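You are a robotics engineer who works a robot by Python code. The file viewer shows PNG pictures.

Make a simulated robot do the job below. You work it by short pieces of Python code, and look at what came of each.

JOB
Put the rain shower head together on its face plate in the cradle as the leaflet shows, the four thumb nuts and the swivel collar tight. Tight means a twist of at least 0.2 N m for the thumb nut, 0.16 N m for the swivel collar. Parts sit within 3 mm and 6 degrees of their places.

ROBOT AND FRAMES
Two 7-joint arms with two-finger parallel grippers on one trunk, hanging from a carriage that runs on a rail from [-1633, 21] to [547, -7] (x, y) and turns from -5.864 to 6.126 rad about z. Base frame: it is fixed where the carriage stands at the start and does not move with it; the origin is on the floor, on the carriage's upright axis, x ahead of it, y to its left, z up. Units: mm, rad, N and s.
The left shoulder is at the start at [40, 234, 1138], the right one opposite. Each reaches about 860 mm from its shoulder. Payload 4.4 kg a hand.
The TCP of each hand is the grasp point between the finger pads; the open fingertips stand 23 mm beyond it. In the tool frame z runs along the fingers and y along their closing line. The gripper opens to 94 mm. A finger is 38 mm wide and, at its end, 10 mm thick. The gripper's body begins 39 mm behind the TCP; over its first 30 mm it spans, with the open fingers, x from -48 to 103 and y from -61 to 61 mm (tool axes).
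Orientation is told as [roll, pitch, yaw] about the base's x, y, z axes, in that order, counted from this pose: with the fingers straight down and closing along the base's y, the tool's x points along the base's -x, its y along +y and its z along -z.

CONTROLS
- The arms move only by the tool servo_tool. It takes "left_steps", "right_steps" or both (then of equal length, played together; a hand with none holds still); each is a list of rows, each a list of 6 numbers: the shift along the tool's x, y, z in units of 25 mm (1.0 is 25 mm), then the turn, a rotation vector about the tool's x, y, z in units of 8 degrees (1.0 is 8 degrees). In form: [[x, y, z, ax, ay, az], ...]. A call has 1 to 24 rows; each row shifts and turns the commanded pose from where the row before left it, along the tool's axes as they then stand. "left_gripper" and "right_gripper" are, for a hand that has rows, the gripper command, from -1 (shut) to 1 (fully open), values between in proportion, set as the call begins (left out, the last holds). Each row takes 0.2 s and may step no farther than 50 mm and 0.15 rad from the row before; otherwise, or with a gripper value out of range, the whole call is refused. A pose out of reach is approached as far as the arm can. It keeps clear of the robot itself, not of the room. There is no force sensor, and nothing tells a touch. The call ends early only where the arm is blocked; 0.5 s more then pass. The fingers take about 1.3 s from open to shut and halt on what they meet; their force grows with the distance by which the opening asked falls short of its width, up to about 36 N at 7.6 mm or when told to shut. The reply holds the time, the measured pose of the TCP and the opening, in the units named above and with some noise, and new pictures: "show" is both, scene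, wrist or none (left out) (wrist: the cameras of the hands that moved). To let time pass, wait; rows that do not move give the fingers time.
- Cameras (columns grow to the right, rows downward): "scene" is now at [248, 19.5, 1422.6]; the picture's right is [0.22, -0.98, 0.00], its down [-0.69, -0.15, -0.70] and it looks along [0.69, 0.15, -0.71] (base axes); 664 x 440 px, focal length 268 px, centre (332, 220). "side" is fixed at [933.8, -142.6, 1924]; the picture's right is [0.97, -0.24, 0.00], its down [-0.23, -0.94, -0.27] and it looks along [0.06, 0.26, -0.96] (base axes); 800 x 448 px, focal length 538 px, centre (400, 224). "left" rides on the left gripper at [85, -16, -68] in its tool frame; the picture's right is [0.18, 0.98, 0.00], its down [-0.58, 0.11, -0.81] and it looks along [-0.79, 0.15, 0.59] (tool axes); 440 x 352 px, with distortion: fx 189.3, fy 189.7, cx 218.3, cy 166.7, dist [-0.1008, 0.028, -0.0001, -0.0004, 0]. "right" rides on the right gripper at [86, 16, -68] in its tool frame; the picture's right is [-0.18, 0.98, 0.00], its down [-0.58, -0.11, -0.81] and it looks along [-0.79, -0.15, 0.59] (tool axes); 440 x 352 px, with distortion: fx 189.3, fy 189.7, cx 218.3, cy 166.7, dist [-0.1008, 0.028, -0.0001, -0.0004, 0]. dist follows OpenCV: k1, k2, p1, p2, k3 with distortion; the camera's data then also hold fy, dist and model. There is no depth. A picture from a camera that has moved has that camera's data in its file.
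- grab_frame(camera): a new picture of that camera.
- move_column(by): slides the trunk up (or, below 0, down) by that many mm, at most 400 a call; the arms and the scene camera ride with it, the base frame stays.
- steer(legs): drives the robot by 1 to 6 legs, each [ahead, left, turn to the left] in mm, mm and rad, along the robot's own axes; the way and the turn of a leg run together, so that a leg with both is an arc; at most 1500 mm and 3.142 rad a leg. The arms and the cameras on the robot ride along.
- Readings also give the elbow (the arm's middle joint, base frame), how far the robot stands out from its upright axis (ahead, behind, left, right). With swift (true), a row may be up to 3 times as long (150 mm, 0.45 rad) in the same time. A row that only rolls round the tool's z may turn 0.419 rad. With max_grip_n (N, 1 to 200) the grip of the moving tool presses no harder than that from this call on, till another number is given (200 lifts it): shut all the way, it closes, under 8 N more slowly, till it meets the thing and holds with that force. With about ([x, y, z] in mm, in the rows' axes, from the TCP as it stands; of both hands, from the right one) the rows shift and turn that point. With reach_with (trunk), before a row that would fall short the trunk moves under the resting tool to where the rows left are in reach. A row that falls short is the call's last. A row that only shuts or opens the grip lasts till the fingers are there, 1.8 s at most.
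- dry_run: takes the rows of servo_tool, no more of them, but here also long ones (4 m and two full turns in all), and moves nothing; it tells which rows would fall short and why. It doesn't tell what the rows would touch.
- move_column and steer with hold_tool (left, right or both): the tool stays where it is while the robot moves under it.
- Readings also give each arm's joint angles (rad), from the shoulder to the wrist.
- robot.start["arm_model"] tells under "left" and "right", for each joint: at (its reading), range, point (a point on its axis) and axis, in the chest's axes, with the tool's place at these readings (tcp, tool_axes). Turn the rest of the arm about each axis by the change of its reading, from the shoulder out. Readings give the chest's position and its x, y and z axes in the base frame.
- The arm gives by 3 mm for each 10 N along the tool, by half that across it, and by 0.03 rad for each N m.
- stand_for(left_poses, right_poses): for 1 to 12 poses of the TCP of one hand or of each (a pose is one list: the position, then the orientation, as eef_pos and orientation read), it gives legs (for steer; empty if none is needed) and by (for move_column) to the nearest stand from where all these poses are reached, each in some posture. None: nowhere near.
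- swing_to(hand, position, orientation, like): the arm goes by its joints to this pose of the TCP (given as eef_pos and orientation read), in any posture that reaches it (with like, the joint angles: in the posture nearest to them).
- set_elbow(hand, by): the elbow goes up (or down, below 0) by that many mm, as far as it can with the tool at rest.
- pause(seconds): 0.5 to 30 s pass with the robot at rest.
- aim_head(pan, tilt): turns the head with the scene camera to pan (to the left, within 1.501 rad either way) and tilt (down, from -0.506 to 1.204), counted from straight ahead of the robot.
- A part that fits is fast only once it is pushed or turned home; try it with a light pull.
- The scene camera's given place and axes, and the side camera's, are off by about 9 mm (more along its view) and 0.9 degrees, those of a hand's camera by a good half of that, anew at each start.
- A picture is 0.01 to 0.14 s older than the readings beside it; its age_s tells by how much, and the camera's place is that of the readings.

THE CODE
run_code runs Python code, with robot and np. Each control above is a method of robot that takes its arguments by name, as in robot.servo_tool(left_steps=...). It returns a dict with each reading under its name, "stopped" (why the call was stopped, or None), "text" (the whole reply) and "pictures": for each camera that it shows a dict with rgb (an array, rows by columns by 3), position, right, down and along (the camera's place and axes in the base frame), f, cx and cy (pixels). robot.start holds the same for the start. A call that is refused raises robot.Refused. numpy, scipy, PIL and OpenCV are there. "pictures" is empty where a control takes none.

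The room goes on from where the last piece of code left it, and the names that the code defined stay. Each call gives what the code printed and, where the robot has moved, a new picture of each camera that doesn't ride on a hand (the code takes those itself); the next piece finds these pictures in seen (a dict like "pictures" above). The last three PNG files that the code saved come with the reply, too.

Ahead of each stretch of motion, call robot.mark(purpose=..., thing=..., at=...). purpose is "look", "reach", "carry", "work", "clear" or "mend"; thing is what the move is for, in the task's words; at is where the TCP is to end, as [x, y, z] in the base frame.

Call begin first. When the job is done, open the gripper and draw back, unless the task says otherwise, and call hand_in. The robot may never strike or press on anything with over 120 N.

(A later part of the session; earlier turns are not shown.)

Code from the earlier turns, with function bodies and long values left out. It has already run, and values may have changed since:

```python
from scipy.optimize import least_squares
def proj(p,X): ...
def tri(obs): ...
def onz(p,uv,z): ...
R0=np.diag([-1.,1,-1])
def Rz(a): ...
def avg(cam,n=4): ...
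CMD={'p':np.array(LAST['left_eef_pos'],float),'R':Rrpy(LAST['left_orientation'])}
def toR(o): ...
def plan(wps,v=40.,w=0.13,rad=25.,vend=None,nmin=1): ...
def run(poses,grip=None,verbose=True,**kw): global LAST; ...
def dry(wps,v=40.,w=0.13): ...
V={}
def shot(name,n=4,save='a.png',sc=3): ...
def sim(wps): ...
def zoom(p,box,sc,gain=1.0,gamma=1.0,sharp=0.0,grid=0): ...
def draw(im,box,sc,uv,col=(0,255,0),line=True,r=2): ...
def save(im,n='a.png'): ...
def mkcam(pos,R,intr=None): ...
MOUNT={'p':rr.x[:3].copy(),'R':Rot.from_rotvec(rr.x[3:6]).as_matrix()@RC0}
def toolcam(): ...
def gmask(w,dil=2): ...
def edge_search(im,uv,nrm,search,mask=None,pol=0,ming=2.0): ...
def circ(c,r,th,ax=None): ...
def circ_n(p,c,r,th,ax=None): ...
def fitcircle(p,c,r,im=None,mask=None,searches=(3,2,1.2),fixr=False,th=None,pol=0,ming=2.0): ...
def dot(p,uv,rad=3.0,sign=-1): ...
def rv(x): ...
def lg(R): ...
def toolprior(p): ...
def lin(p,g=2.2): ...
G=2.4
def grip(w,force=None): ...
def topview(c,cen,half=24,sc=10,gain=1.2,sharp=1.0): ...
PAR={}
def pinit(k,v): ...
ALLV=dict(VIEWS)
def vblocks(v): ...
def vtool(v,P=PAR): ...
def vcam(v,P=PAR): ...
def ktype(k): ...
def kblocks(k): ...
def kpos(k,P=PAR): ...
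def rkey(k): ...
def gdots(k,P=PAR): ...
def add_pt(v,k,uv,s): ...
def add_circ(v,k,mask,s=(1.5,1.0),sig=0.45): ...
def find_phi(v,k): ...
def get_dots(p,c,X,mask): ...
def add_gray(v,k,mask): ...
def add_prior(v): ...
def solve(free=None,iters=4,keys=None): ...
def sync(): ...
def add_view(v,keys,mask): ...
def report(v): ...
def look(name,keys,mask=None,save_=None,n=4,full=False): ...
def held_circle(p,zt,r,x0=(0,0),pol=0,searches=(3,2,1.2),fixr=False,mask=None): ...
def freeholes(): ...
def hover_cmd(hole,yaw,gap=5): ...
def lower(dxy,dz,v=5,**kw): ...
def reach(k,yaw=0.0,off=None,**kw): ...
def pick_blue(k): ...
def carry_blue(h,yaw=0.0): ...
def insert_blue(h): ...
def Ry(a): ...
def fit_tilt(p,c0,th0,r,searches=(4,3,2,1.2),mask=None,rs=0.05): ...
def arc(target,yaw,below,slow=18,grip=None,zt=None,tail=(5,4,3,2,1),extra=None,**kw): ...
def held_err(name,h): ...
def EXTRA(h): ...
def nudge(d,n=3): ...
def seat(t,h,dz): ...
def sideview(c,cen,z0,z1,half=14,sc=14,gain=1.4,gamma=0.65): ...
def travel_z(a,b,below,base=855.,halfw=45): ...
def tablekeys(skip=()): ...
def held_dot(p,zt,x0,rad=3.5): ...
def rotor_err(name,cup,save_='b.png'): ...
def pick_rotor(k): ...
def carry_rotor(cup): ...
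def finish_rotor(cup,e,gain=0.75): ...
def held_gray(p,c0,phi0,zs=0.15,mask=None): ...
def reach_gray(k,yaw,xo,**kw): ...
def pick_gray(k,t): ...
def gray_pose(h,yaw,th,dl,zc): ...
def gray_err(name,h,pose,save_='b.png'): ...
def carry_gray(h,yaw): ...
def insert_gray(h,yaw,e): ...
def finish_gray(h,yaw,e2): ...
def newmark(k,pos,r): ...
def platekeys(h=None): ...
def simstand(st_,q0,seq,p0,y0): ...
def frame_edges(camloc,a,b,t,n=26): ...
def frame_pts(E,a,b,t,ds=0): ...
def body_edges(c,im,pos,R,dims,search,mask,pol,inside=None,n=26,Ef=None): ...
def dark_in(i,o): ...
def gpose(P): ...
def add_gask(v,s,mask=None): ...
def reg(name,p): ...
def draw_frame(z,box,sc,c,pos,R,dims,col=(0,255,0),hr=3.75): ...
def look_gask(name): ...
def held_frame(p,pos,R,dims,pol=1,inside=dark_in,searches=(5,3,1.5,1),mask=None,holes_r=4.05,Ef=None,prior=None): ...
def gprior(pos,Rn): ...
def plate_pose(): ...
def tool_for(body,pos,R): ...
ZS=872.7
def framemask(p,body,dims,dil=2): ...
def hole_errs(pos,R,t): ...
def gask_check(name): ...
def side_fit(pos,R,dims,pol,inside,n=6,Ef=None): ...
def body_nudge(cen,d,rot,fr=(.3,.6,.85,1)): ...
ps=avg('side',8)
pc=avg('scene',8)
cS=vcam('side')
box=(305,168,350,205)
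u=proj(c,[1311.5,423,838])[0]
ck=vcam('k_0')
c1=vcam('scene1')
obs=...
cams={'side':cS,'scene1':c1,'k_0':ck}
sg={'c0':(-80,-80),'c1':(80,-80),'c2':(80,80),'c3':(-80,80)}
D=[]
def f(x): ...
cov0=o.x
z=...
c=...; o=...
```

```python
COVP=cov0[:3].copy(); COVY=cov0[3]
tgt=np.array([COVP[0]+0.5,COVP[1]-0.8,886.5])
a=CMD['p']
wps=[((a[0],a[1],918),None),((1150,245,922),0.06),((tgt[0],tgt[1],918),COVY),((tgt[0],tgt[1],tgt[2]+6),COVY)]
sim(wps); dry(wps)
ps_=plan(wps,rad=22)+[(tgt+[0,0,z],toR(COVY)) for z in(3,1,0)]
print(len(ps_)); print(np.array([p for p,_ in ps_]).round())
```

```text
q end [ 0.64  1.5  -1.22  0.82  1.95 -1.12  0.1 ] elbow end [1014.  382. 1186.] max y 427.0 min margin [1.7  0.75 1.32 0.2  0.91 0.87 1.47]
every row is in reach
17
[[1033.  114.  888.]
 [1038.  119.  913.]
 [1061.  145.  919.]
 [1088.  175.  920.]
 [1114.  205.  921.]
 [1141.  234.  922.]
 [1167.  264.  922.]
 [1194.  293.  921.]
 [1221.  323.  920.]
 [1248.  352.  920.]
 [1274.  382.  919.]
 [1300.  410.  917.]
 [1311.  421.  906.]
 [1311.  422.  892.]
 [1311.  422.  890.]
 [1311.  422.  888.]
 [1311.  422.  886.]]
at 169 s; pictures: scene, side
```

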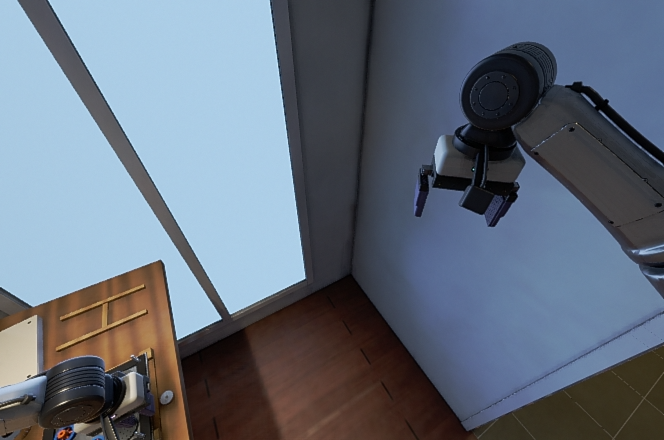

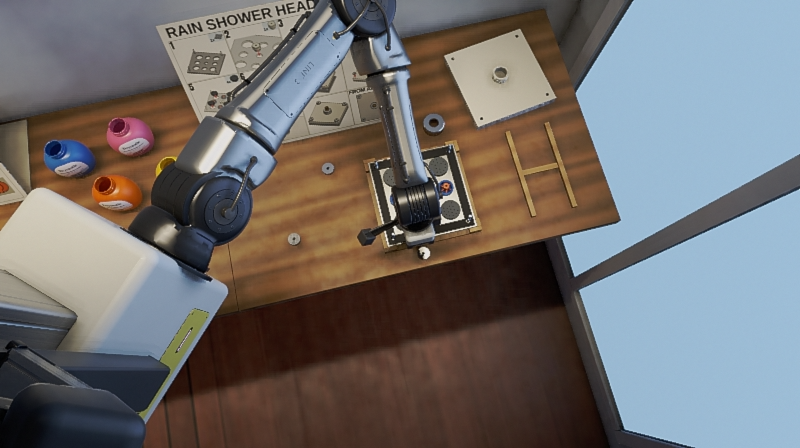

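```python
robot.mark(purpose='reach',thing='back cover',at=[float(COVP[0]),float(COVP[1]),864.7])
run(ps_,grip=56)
p=shot('cv0',save=None); save(zoom(p,(0,0,440,240),3),'a.png')
ps=avg('side',6); save(zoom(ps,(350,120,500,270),7,1.2,0.7),'b.png')
```

```text
t 172.9 cmd [1310.84  421.54  886.5 ] err [ 0.06  2.06 -0.1 ] rpy [0.001, 0.008, 0.131] rerr [-0.  8. -2.] w 56.1 
   q [0.627, 1.484, -1.22, 0.791, 1.962, -1.115, 0.08] elb [1016.8, 380.0, 1181.5] chest [543.8, -7.1, 1226.6]
at 173 s; pictures: scene, side, a.png, b.png
```

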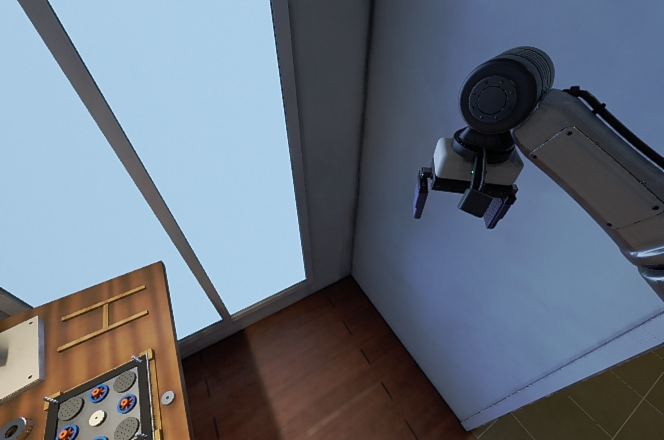

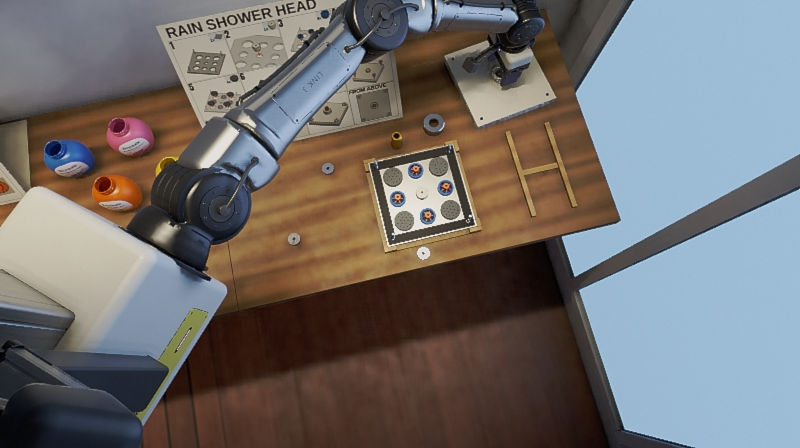

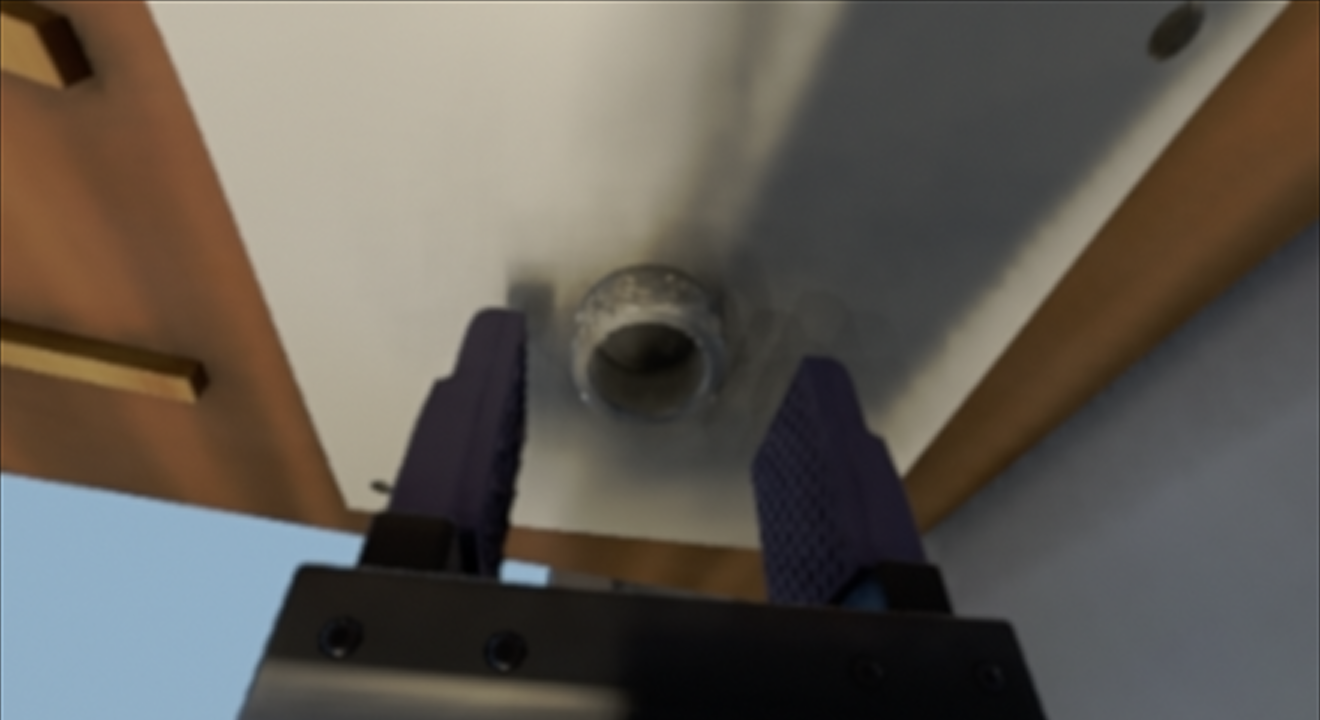

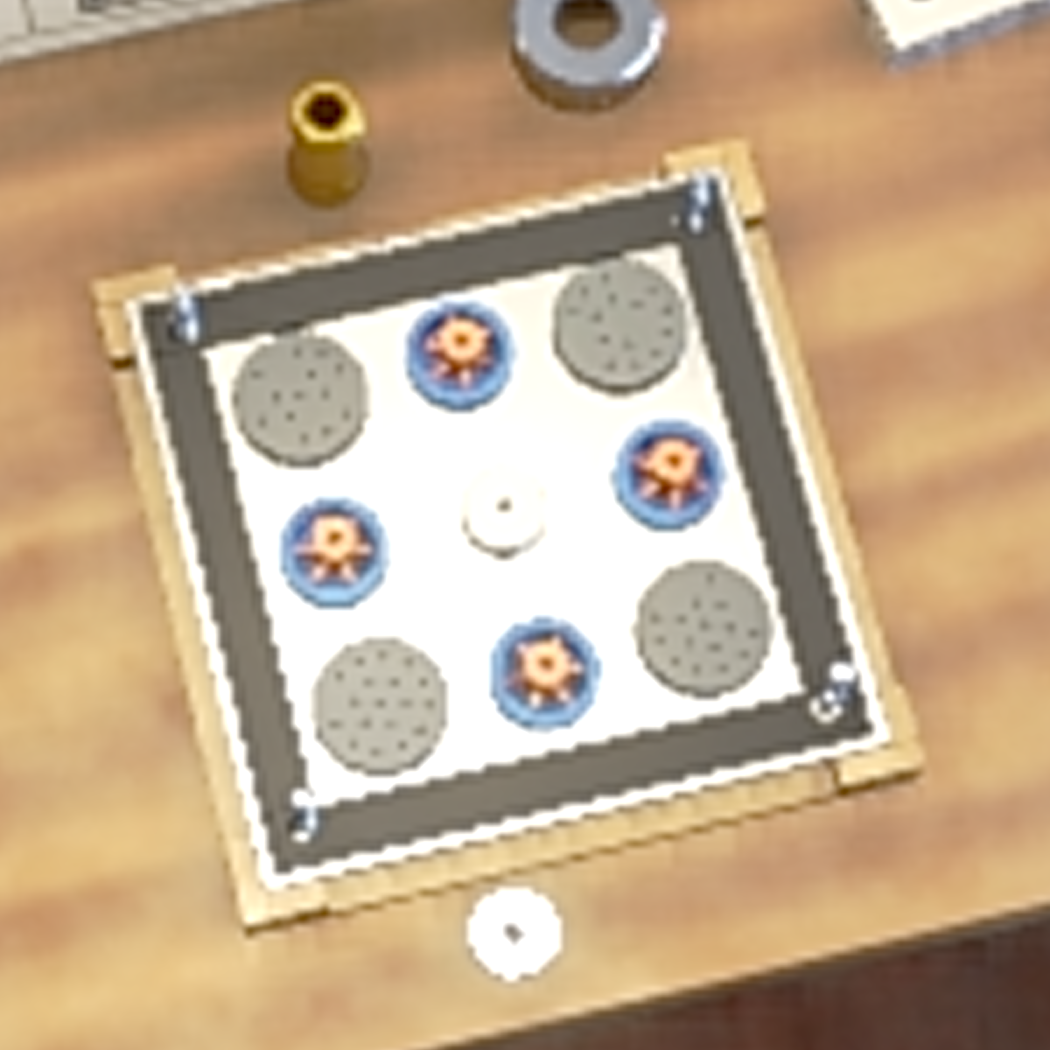

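```python
SIDE_G=ps
# half size from the side view: top edges only on the far sides
im=lin(cS,G)
def topE(E): 
    E=E.copy(); E[:,3]=0; return E
E,e,n_,g=body_edges(cS,im,COVP,Rz(COVY),(95,0,19),1.5,None,-1,n=40,Ef=topE)
for q in range(4):
    m=E[:,0]==q; W=np.array([onz(cS,u,COVP[2]) for u in e[m]]); d=(W-COVP)@Rz(COVY+q*np.pi/2)[:,0]; print(q,m.sum(),d.mean().round(2),d.std().round(2))
p=V['cv0']; tp,tR=toolprior(p); pos=tR.T@(COVP-tp); R=tR.T@Rz(COVY); print(pos)
c=dict(p); c.update(toolcam()); box=(0,0,440,240); z=zoom(p,box,3); draw_frame(z,box,3,c,pos,R,(95,0,19),hr=4)
th=np.linspace(0,6.283,40)
for r_,h_ in((13,17),(17.7,0),(17.7,17)): draw(z,box,3,proj(c,circ(pos+R@[0,0,h_],r_,th,R)),(255,0,0))
save(z,'a.png')
```

```text
0 40 95.19 0.14
1 40 95.37 0.2
2 40 95.26 0.19
3 40 95.27 0.49
[-0.05 -0.93 47.23]
at 173 s; pictures: a.png
```

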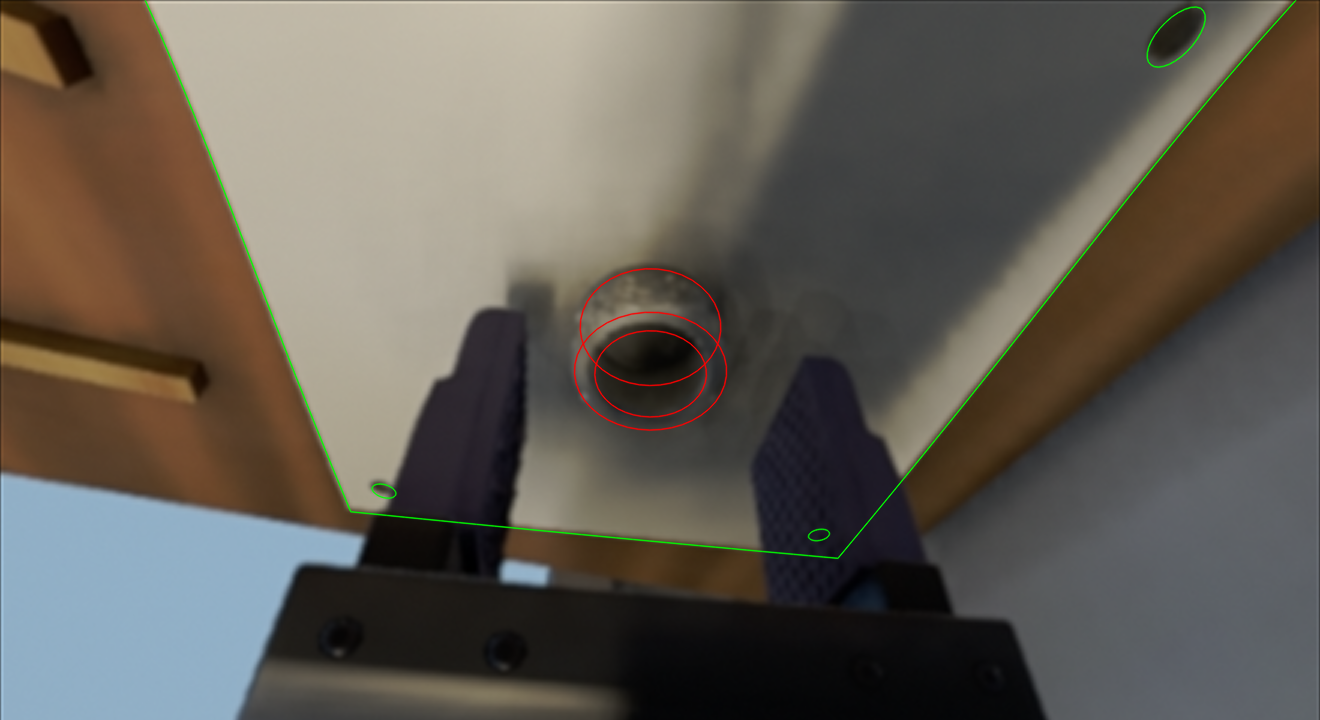

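```python
CD=(95.0,0,19.0); BH=16.9
def cover_fit(p,pos,R,searches=(5,3,1.5,1),mask=None,prior=None,save_='a.png',boss=True,pol=-1,ws=1.0):
    c=dict(p); c.update(toolcam()); im=lin(p,G); mask=gmask(p['w']) if mask is None else mask; x=np.r_[pos,0,0,0,0]; th=np.linspace(0,2*np.pi,30,endpoint=False)
    for s in searches:
        Rn=rv(x[3:6]/100)@R; E,e,n_,g=body_edges(c,im,x[:3],Rn,CD,s,mask,pol,None,n=50); HH=[]
        L=[(np.array([a_,b_,0.]),3.6) for a_ in(-80,80) for b_ in(-80,80)]+([(np.array([0,0,BH]),13.2)] if boss else [])
        for h_,r_ in L:
            W=x[:3]+Rn@h_
            if s>3 or (W-c['position'])@c['along']<0.5*np.linalg.norm(W-c['position']): continue
            uv,nn=circ_n(c,W,r_,th,Rn); ee,ok,gg=edge_search(im,uv,nn,min(s,2),mask,1,0.1)
            if ok.sum()>16: HH.append((h_,r_,th[ok],ee[ok],nn[ok]))
        def f(x):
            Rn=rv(x[3:6]/100)@R; o=[(((proj(c,x[:3]+frame_pts(E,*CD)[0]@Rn.T)-e)*n_).sum(1)-x[6])/0.4,[x[6]/0.1],(x[:3]-pos)/3,x[3:6]/ws]
            for h_,r0,t_,ee,nn in HH:
                r_=((proj(c,circ(x[:3]+Rn@h_,r0,t_,Rn))-ee)*nn).sum(1); o.append((r_-r_.mean())/0.5)
            if prior is not None: o.append(prior(x[:3],Rn))
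            return np.concatenate(o)
        o=least_squares(f,x,loss='soft_l1',f_scale=0.7); x=o.x
    Rn=rv(x[3:6]/100)@R; sd_=np.sqrt(np.diag(np.linalg.inv(o.jac.T@o.jac)))
    print('  cover in tool',x[:3],'rot mrad',(1000*lg(Rn@R0.T)).round(1),'n',len(E),len(HH),'rms %.2f bias %.2f'%(0.4*np.sqrt(np.mean(o.fun**2)),x[6]),'sd',sd_[:3],(10*sd_[3:6]).round(1))
    for h_,r0,t_,ee,nn in HH: print('    hole',h_,'r resid px %.2f'%((proj(c,circ(x[:3]+Rn@h_,r0,t_,Rn))-ee)*nn).sum(1).mean())
    if save_:
        box=(0,0,440,240); z=zoom(p,box,3); draw_frame(z,box,3,c,x[:3],Rn,CD,hr=3.6); draw(z,box,3,e,(255,0,0),line=False,r=1)
        for r_,h_ in((13.2,BH),(17.7,0)): draw(z,box,3,proj(c,circ(x[:3]+Rn@[0,0,h_],r_,np.linspace(0,6.283,40),Rn)),(255,0,0))
        save(z,save_)
    return x[:3],Rn
b0=cover_fit(p,pos,R,ws=0.4)
print('implied tool',tool_for(b0,COVP,Rz(COVY))[0],'cmd',CMD['p'],'rot',1000*lg(tool_for(b0,COVP,Rz(COVY))[1]@CMD['R'].T))
```

```text
cover in tool [ 0.96 -1.87 47.84] rot mrad [-5.6 -7.8  1. ] n 99 2 rms 0.21 bias 0.27 sd [0.09 0.13 0.16] [1.7 1.3 0.9]
    hole [-80.  80.   0.] r resid px -0.82
    hole [ 0.   0.  16.9] r resid px -0.54
implied tool [1311.37  424.63  887.04] cmd [1310.84  421.54  886.5 ] rot [-6.55  7.01  1.02]
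at 173 s; pictures: a.png
```

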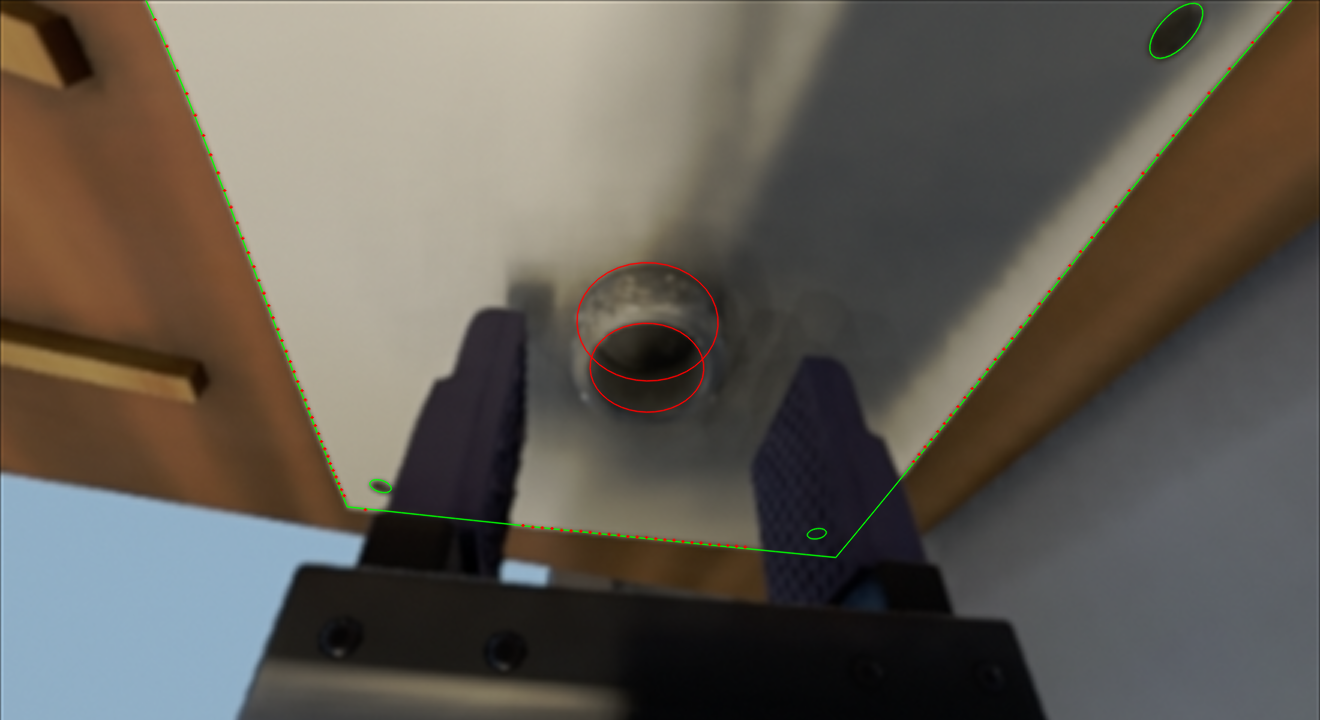

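```python
tp_,tR_=tool_for(b0,COVP,Rz(COVY))
d=np.array([COVP[0],COVP[1],COVP[2]+25.7])-tp_; d[:2]*=0.85; print(d)
body_nudge(CMD['p'].copy(),d,[0.004,-0.004,0],fr=(.2,.48,.74,.92,1))
grip(0)
p=shot('cv1',save=None)
b1=cover_fit(p,np.array([0,0,25.7]),R0.copy(),ws=0.5)
```

```text
[ -0.88  -1.95 -22.12]
t 174.2 cmd [1309.95  419.59  864.38] err [-0.95  1.11 -1.38] rpy [0.008, 0.002, 0.134] rerr [4. 7. 1.] w 56.1 
   q [0.597, 1.447, -1.227, 0.761, 1.972, -1.075, 0.073] elb [1020.2, 372.7, 1169.1] chest [543.7, -7.2, 1226.6]
t 175.3 cmd [1309.95  419.59  864.38] err [-0.85  1.31 -1.18] rpy [0.008, 0.002, 0.134] rerr [4. 7. 1.] w 35.6 
   q [0.597, 1.447, -1.227, 0.761, 1.972, -1.075, 0.073] elb [1020.2, 372.7, 1169.1] chest [543.7, -7.0, 1226.6]
  cover in tool [-0.83 -0.15 24.88] rot mrad [ 7.  -1.4  1.2] n 79 2 rms 0.11 bias 0.18 sd [0.08 0.19 0.11] [2.3 1.  0.8]
    hole [-80.  80.   0.] r resid px -0.84
    hole [ 80. -80.   0.] r resid px -0.08
at 175 s; pictures: scene, side, a.png
```

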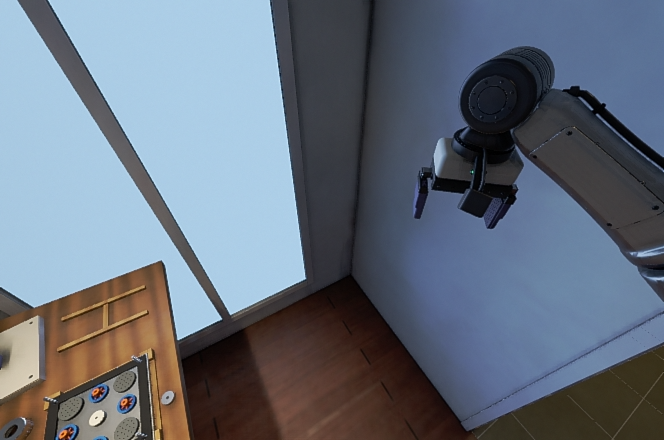

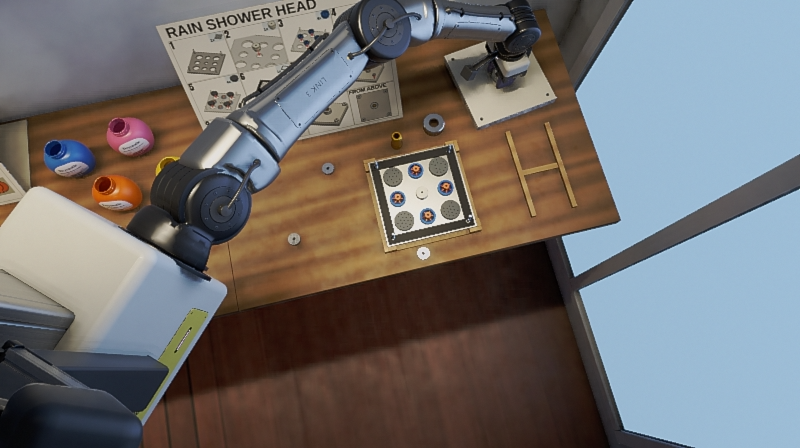

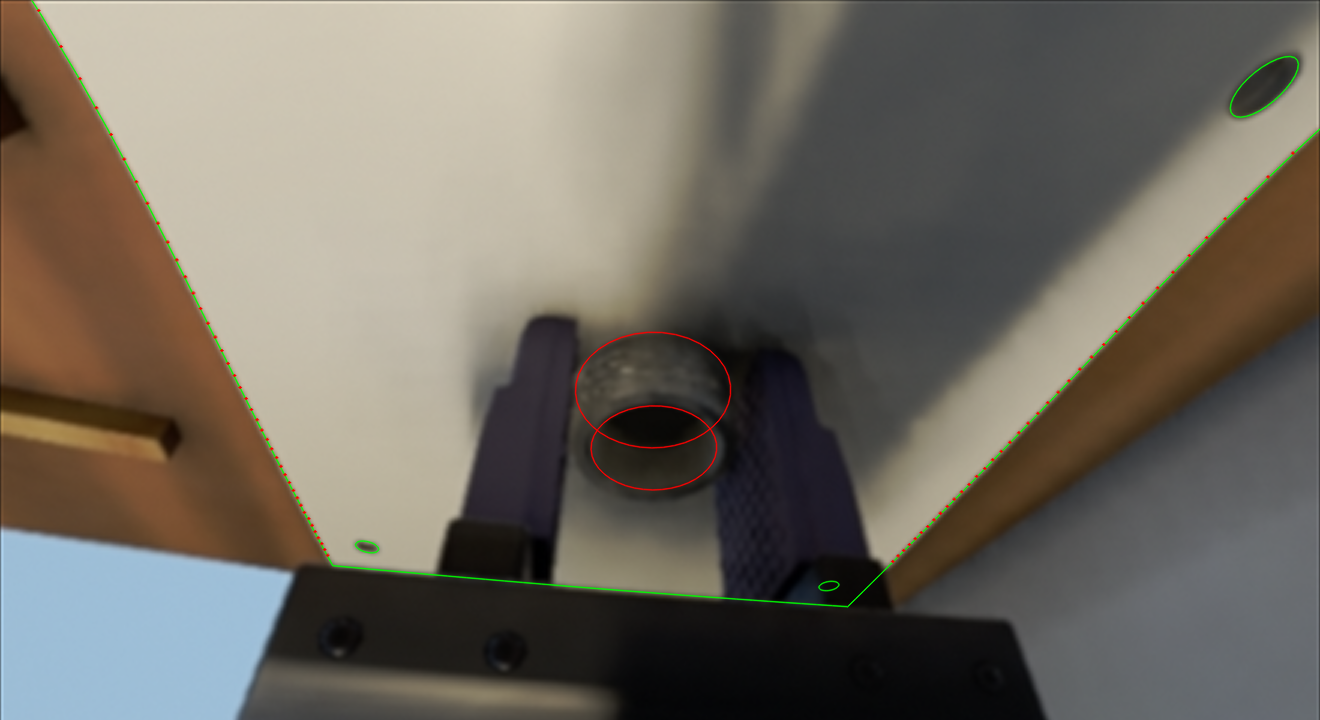

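```python
pp,pR=plate_pose(); print(pp,lg(pR))
body=(b1[0],rv([0.004,-0.001,0.001])@R0)
tp_,tR_=tool_for(body,np.array([pp[0],pp[1],ZS+6+19.2]),pR); tgt=tp_-[-0.7,0.9,0.0]; Rt=rv([-0.002,-0.003,0.001])@tR_; print(tgt,1000*lg(Rt@R0.T))
robot.mark(purpose='carry',thing='back cover',at=[float(pp[0]),float(pp[1]),886.0])
a=CMD['p']
wps=[((a[0],a[1],940),None),((tgt[0],tgt[1],940),Rt),((tgt[0],tgt[1],tgt[2]+6),Rt)]
ps_=plan(wps,v=32,rad=22)+[(tgt+[0,0,z],Rt) for z in(3,1,0)]
print(np.array([p for p,_ in ps_]).round().tolist())
run(ps_)
p=shot('cv2',save=None); b2=cover_fit(p,*b1,ws=1.0,pol=0)
S2=avg('side',8); save(zoom(S2,(350,120,500,270),7,1.1,0.8),'b.png')
```

```text
[1069.79  196.34  837.06] [ 0.    0.   -0.01]
[1069.68  195.49  922.78] [ 2.02 -2.03 -8.54]
[[1310.0, 420.0, 877.0], [1310.0, 420.0, 902.0], [1307.0, 417.0, 930.0], [1292.0, 402.0, 940.0], [1269.0, 381.0, 940.0], [1246.0, 360.0, 940.0], [1223.0, 338.0, 940.0], [1200.0, 317.0, 940.0], [1177.0, 295.0, 940.0], [1154.0, 274.0, 940.0], [1131.0, 252.0, 940.0], [1108.0, 231.0, 940.0], [1085.0, 209.0, 940.0], [1072.0, 197.0, 937.0], [1070.0, 195.0, 929.0], [1070.0, 195.0, 926.0], [1070.0, 195.0, 924.0], [1070.0, 195.0, 923.0]]
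t 179.2 cmd [1069.68  195.49  922.78] err [-2.18  0.31  0.82] rpy [0.001, 0.003, -0.005] rerr [-1.  5.  4.] w 35.6 
   q [0.546, 1.84, -1.227, 2.222, 1.339, -0.909, 1.251] elb [963.1, 424.1, 1291.9] chest [543.7, -4.7, 1223.8]
  cover in tool [-0.81  0.04 24.97] rot mrad [ 8.1 -0.8  1.1] n 79 2 rms 0.08 bias 0.06 sd [0.08 0.16 0.08] [2.  0.9 0.8]
    hole [-80.  80.   0.] r resid px -0.96
    hole [ 80. -80.   0.] r resid px -0.10
at 179 s; pictures: scene, side, a.png, b.png
```

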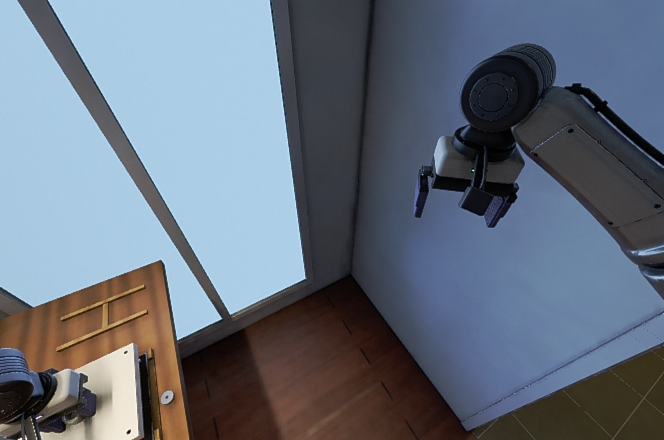

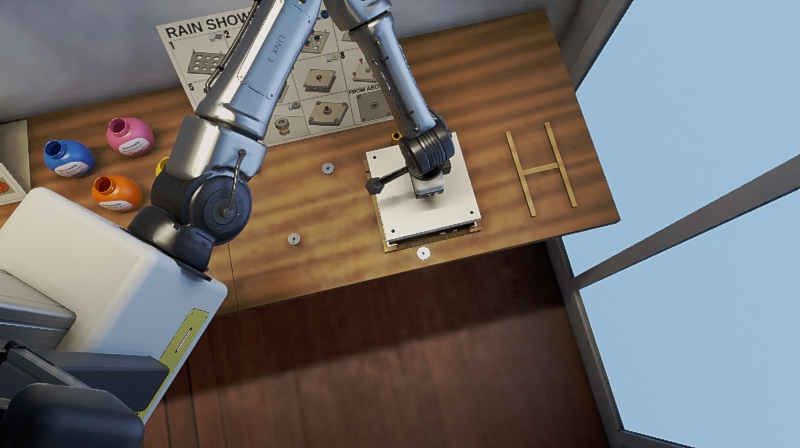

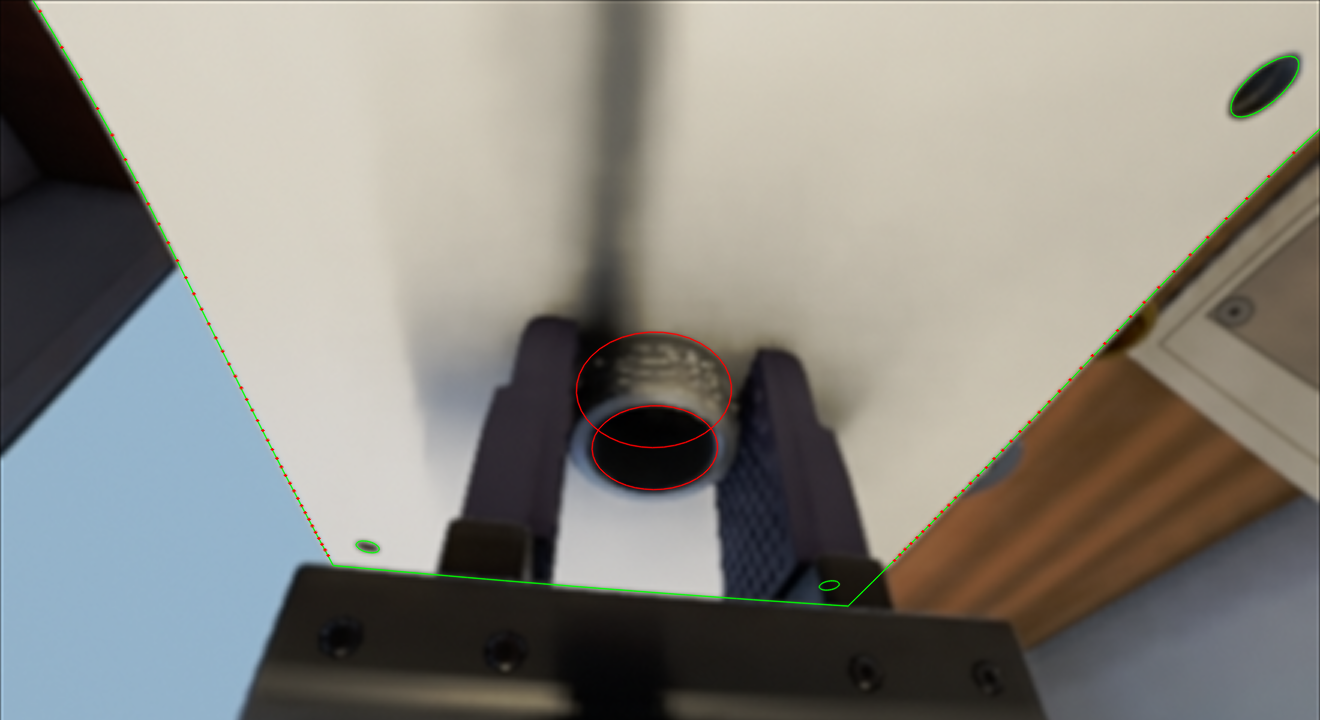

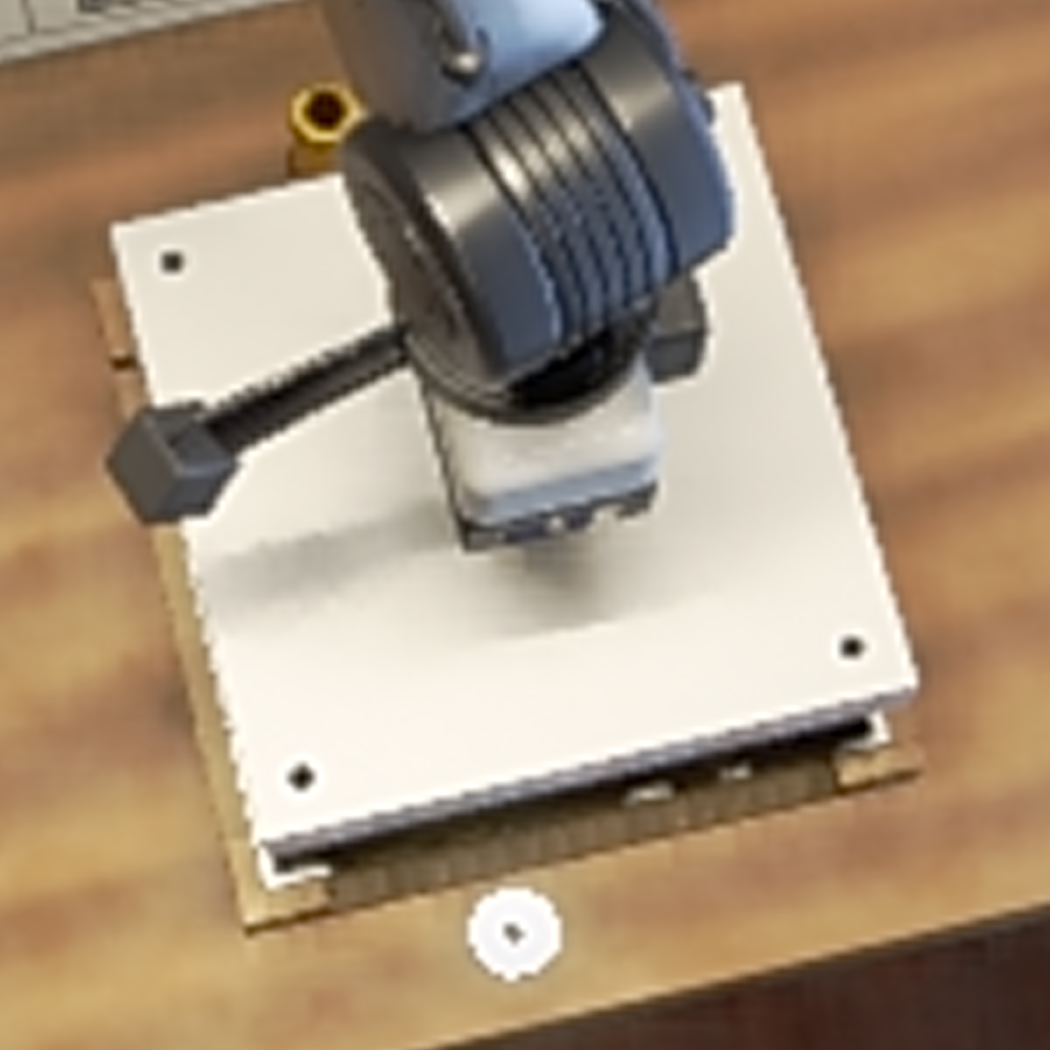

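```python
def sidecam(q):
    c=vcam('side'); c['rgb']=q['rgb']; c['f32']=q['f32']; return c
cG=sidecam(SIDE_G); im=lin(cG,G)
# local check of the side camera on plate features
res=[]
for k in ['b@h21','b@h12','b@h10','b@h01','g@h22','g@h00','g@h02','g@h20','lC','nD','rB']:
    X=kpos(k); r_=PAR[rkey(k)][0] if k[0]!='g' else 19.5
    o=fitcircle(cG,X,r_,im=im,searches=(1.5,1,0.8),ming=0.5)
    print(k,(o['c']-X)[:2],'r %.2f/%.2f rms %.2f'%(o['r'],r_,o['rms']))
def cover_side(q,pos,R,hs=((-80,-80),(80,-80),(-80,80))):
    c=sidecam(q); im=lin(c,G); D=[]
    for h in hs:
        W=pos+R@[h[0],h[1],0]; u=dot(c,proj(c,W)[0],2.8); D.append((h,u))
    x=np.zeros(4)
    for s in(1.5,1,0.8):
        E,e,n_,g=body_edges(c,im,pos+np.r_[x[:2],0],Rz(x[2]/100)@R,CD,s,None,-1,lambda i,o:i.min(1)>165,n=60,Ef=topE)
        def f(x):
            P_=pos+np.r_[x[:2],0]; R_=Rz(x[2]/100)@R
            return np.r_[(((proj(c,P_+frame_pts(E,*CD)[0]@R_.T)-e)*n_).sum(1)-x[3])/0.3,x[3]/0.2]
        o=least_squares(f,x,loss='cauchy'); x=o.x
    print('  edges: shift',x[:2],'turn mrad %.1f bias %.2f n'%(10*x[2],x[3]),[int((E[:,0]==i).sum()) for i in range(4)])
    o2=least_squares(lambda x:np.concatenate([proj(c,pos+np.r_[x[:2],0]+Rz(x[2]/100)@R@[h[0],h[1],0])[0]-u for h,u in D]),np.zeros(3)); print('  holes: shift',o2.x[:2],'turn mrad %.1f'%(10*o2.x[2]),o2.fun)
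    return x,o2.x
p=V['cv2']; tp,tR=toolprior(p); print('tool prior',tp,1000*lg(tR@R0.T))
pos=tp+tR@b2[0]; R=tR@b2[1]; print('cover',pos,1000*lg(R))
cover_side(S2,pos,R); hole_errs(pos,R,19.2)
print('on table check'); cover_side(dict(rgb=cS['rgb'],f32=cS['f32']),COVP,Rz(COVY))
```

```text
b@h21 [-0.81 -1.51] r 17.57/16.90 rms 0.22
b@h12 [-0.42 -1.09] r 17.39/16.90 rms 0.26
b@h10 [-0.82 -1.72] r 17.50/16.90 rms 0.25
b@h01 [-0.61 -1.63] r 17.42/16.90 rms 0.20
g@h22 [-0.7  -1.07] r 21.31/19.50 rms 0.21
g@h00 [-0.31 -1.28] r 21.48/19.50 rms 0.19
g@h02 [-0.27 -1.11] r 21.22/19.50 rms 0.20
g@h20 [-0.62 -1.4 ] r 21.63/19.50 rms 0.18
lC [-0.22  0.3 ] r 21.49/21.98 rms 0.21
nD [0.16 0.21] r 13.30/12.42 rms 0.16
rB [0.3  0.25] r 6.50/6.99 rms 0.09
tool prior [1068.45  196.06  922.92] [ 0.58  3.   -5.94]
cover [1069.19  196.11  897.95] [-7.57  2.24 -7.06]
  edges: shift [-0.01  0.37] turn mrad 0.4 bias -0.15 n [60, 22, 43, 60]
  holes: shift [0.12 0.28] turn mrad 1.2 [-0.05  0.   -0.02 -0.05  0.06  0.05]
  holes - stud tips (near right, far right, far left, near left)
 [[-0.36 -0.65  6.83]
 [-0.36 -0.09  6.48]
 [-0.92 -0.09  5.27]
 [-0.92 -0.65  5.62]] 
  mean [-0.64 -0.37  6.05] rot [-7.6  2.3  3.5]
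on table check
  edges: shift [-0.23 -0.25] turn mrad -1.5 bias 0.00 n [0, 0, 43, 37]
  holes: shift [-0.11  0.18] turn mrad -0.7 [-0.07 -0.01 -0.12 -0.11  0.2   0.13]
at 179 s; pictures: none, as the robot has not moved
```

```python
cen=pos-[0,0,10]
body_nudge(cen,[0.5,0.15,-10],[0.0065,-0.002,-0.0035])
def cover_check(name,b):
    p=shot(name,save=None); b=cover_fit(p,*b,ws=1.0,pol=0,searches=(3,1.5,1))
    S=avg('side',8); save(zoom(S,(350,120,500,270),7,1.1,0.8),'b.png')
    tp,tR=toolprior(p); pos=tp+tR@b[0]; R=tR@b[1]; print('cover',pos,1000*lg(R))
    cover_side(S,pos,R); hole_errs(pos,R,10); return b,pos,R
b3,pos,R=cover_check('cv3',b2)
```

```text
t 180.2 cmd [1070.11  195.41  912.78] err [-0.51  2.09  0.02] rpy [0.007, -0.002, -0.013] rerr [-2.  2. -1.] w 35.6 
   q [0.536, 1.82, -1.236, 2.21, 1.309, -0.906, 1.26] elb [969.1, 423.3, 1281.9] chest [543.6, -4.8, 1223.8]
  cover in tool [-0.82  0.02 24.96] rot mrad [ 7.9 -0.8  1.1] n 79 2 rms 0.10 bias 0.07 sd [0.08 0.16 0.09] [2.  1.  0.8]
    hole [-80.  80.   0.] r resid px -0.95
    hole [ 80. -80.   0.] r resid px -0.11
cover [1070.24  197.5   888.49] [ -1.13  -2.34 -14.03]
  edges: shift [-0.52 -0.36] turn mrad 0.2 bias -0.25 n [60, 22, 42, 60]
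  holes: shift [ 0.09 -0.25] turn mrad 1.1 [-0.03  0.06  0.03 -0.02  0.   -0.04]
  holes - stud tips (near right, far right, far left, near left)
 [[0.21 1.44 5.69]
 [0.2  0.88 6.06]
 [0.76 0.87 5.89]
 [0.76 1.43 5.51]] 
  mean [0.48 1.15 5.79] rot [-1.1 -2.3 -3.5]
at 180 s; pictures: scene, side, a.png, b.png
```

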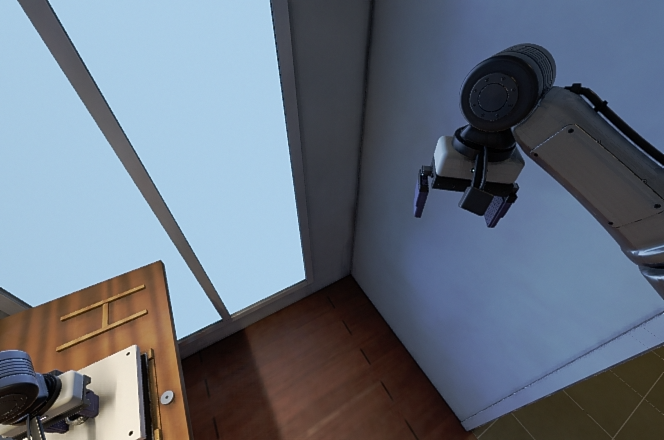

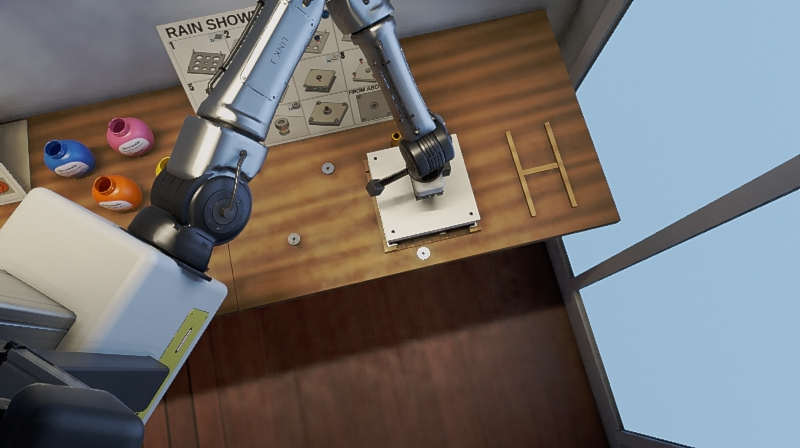

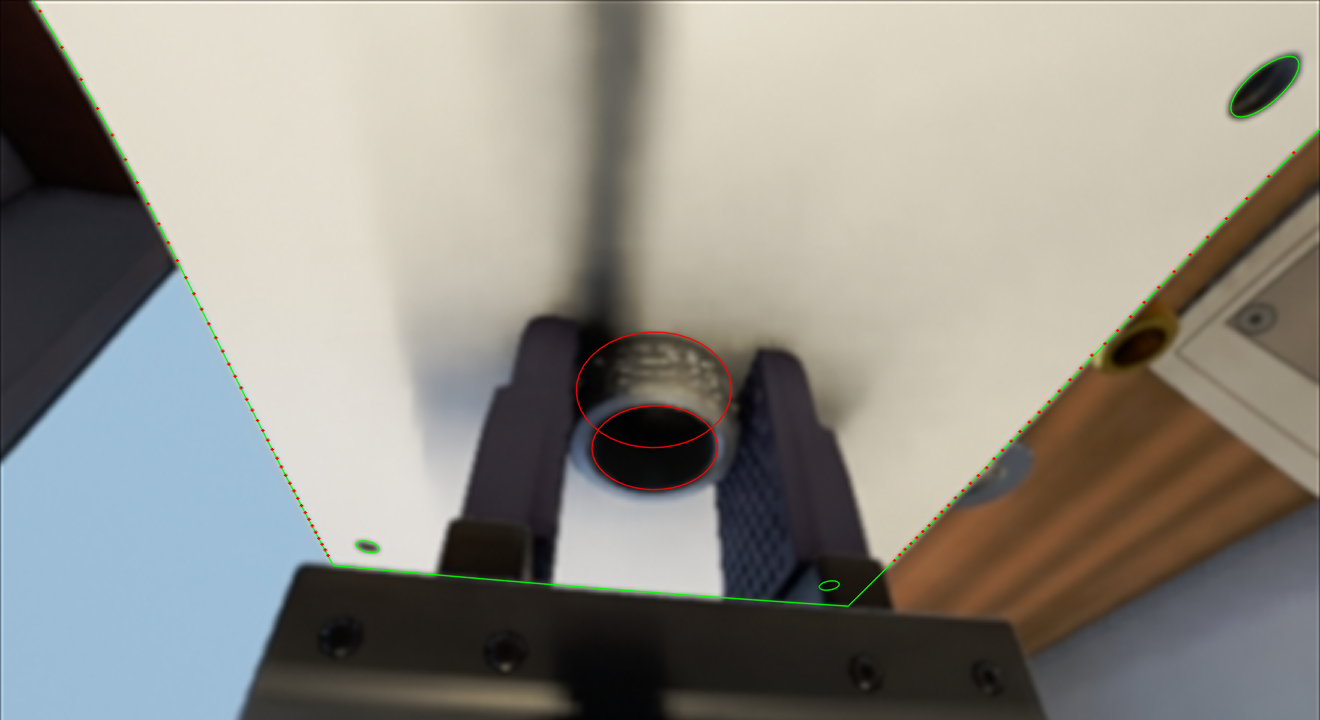

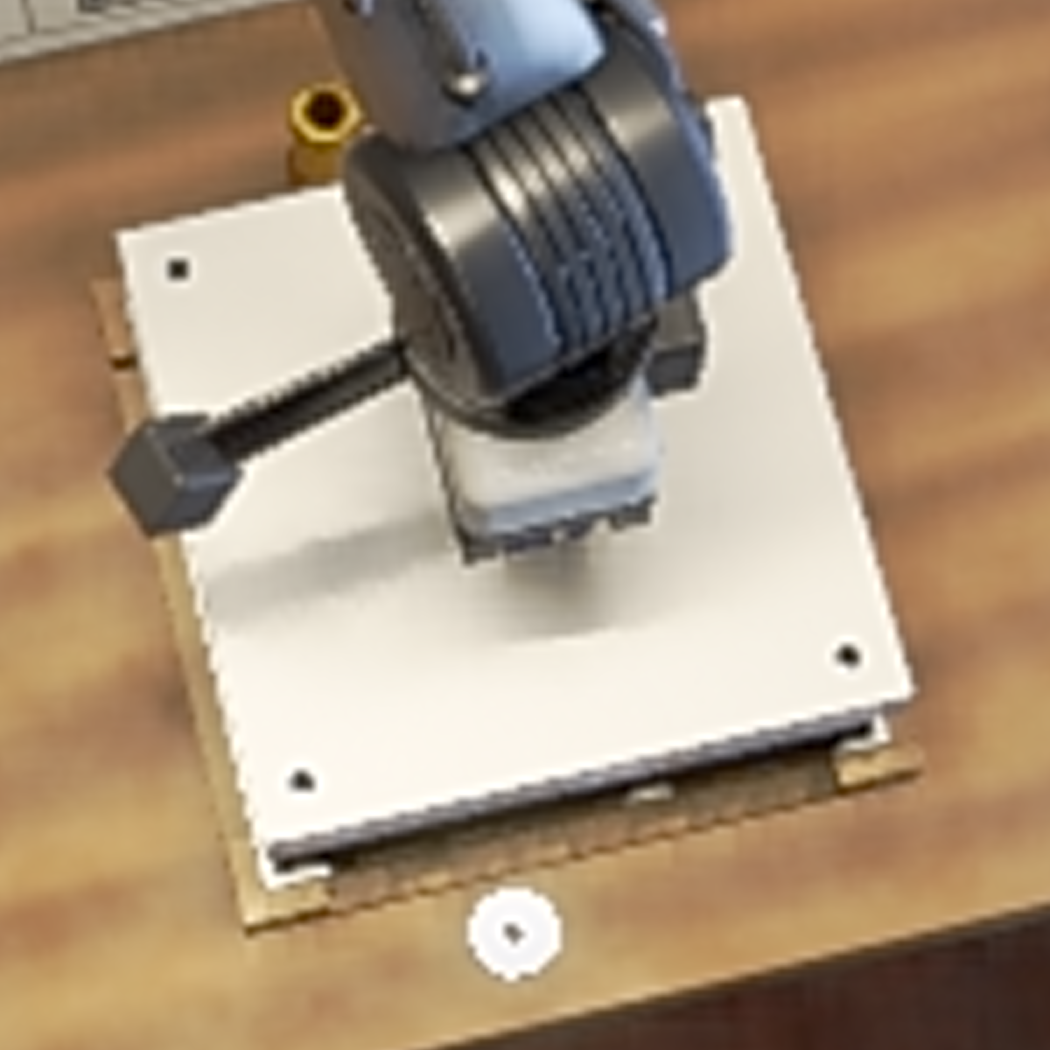

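```python
p=V['cv3']; tp,tR=toolprior(p); c=dict(p); c.update(mkcam(tp+tR@MOUNT['p'],tR@MOUNT['R']))
o=fitcircle(c,kpos('rB'),7,im=lin(p,G),searches=(3,1.5,1),pol=1,ming=0.2); print('ball neck seen minus known',o['c']-kpos('rB'),o['r'],o['frac'])
body_nudge(pos-[0,0,4],[-0.1,-0.5,-16.5],[0.0,0.001,0.002],fr=(.25,.52,.74,.9,1))
b4,pos,R=cover_check('cv4',b3)
```

```text
ball neck seen minus known [0.41 0.97 0.  ] 7.0319114340438 0.6333333333333333
t 181.5 cmd [1070.04  194.91  896.28] err [-1.04  0.49 -0.38] rpy [0.007, -0.002, -0.013] rerr [-2.  1. -3.] w 35.6 
   q [0.52, 1.784, -1.253, 2.185, 1.271, -0.888, 1.281] elb [970.8, 418.2, 1271.0] chest [543.7, -4.7, 1223.8]
  cover in tool [-0.85 -0.5  25.02] rot mrad [ 2.  -0.8  1.3] n 78 2 rms 0.16 bias 0.10 sd [0.09 0.21 0.11] [2.5 1.1 0.8]
    hole [-80.  80.   0.] r resid px -0.84
    hole [ 80. -80.   0.] r resid px 0.18
cover [1069.5   194.64  871.41] [  5.04  -2.69 -14.4 ]
  edges: shift [0.59 1.63] turn mrad 0.9 bias -0.33 n [60, 23, 43, 60]
  holes: shift [1.27 0.11] turn mrad -2.5 [ 0.02 -0.18 -0.07  0.01  0.06  0.19]
  holes - stud tips (near right, far right, far left, near left)
 [[ -0.56  -1.34 -11.91]
 [ -0.57  -1.95 -11.48]
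 [  0.05  -1.96 -10.68]
 [  0.05  -1.34 -11.1 ]] 
  mean [ -0.26  -1.65 -11.29] rot [ 5.  -2.7 -3.9]
at 182 s; pictures: scene, side, a.png, b.png
```

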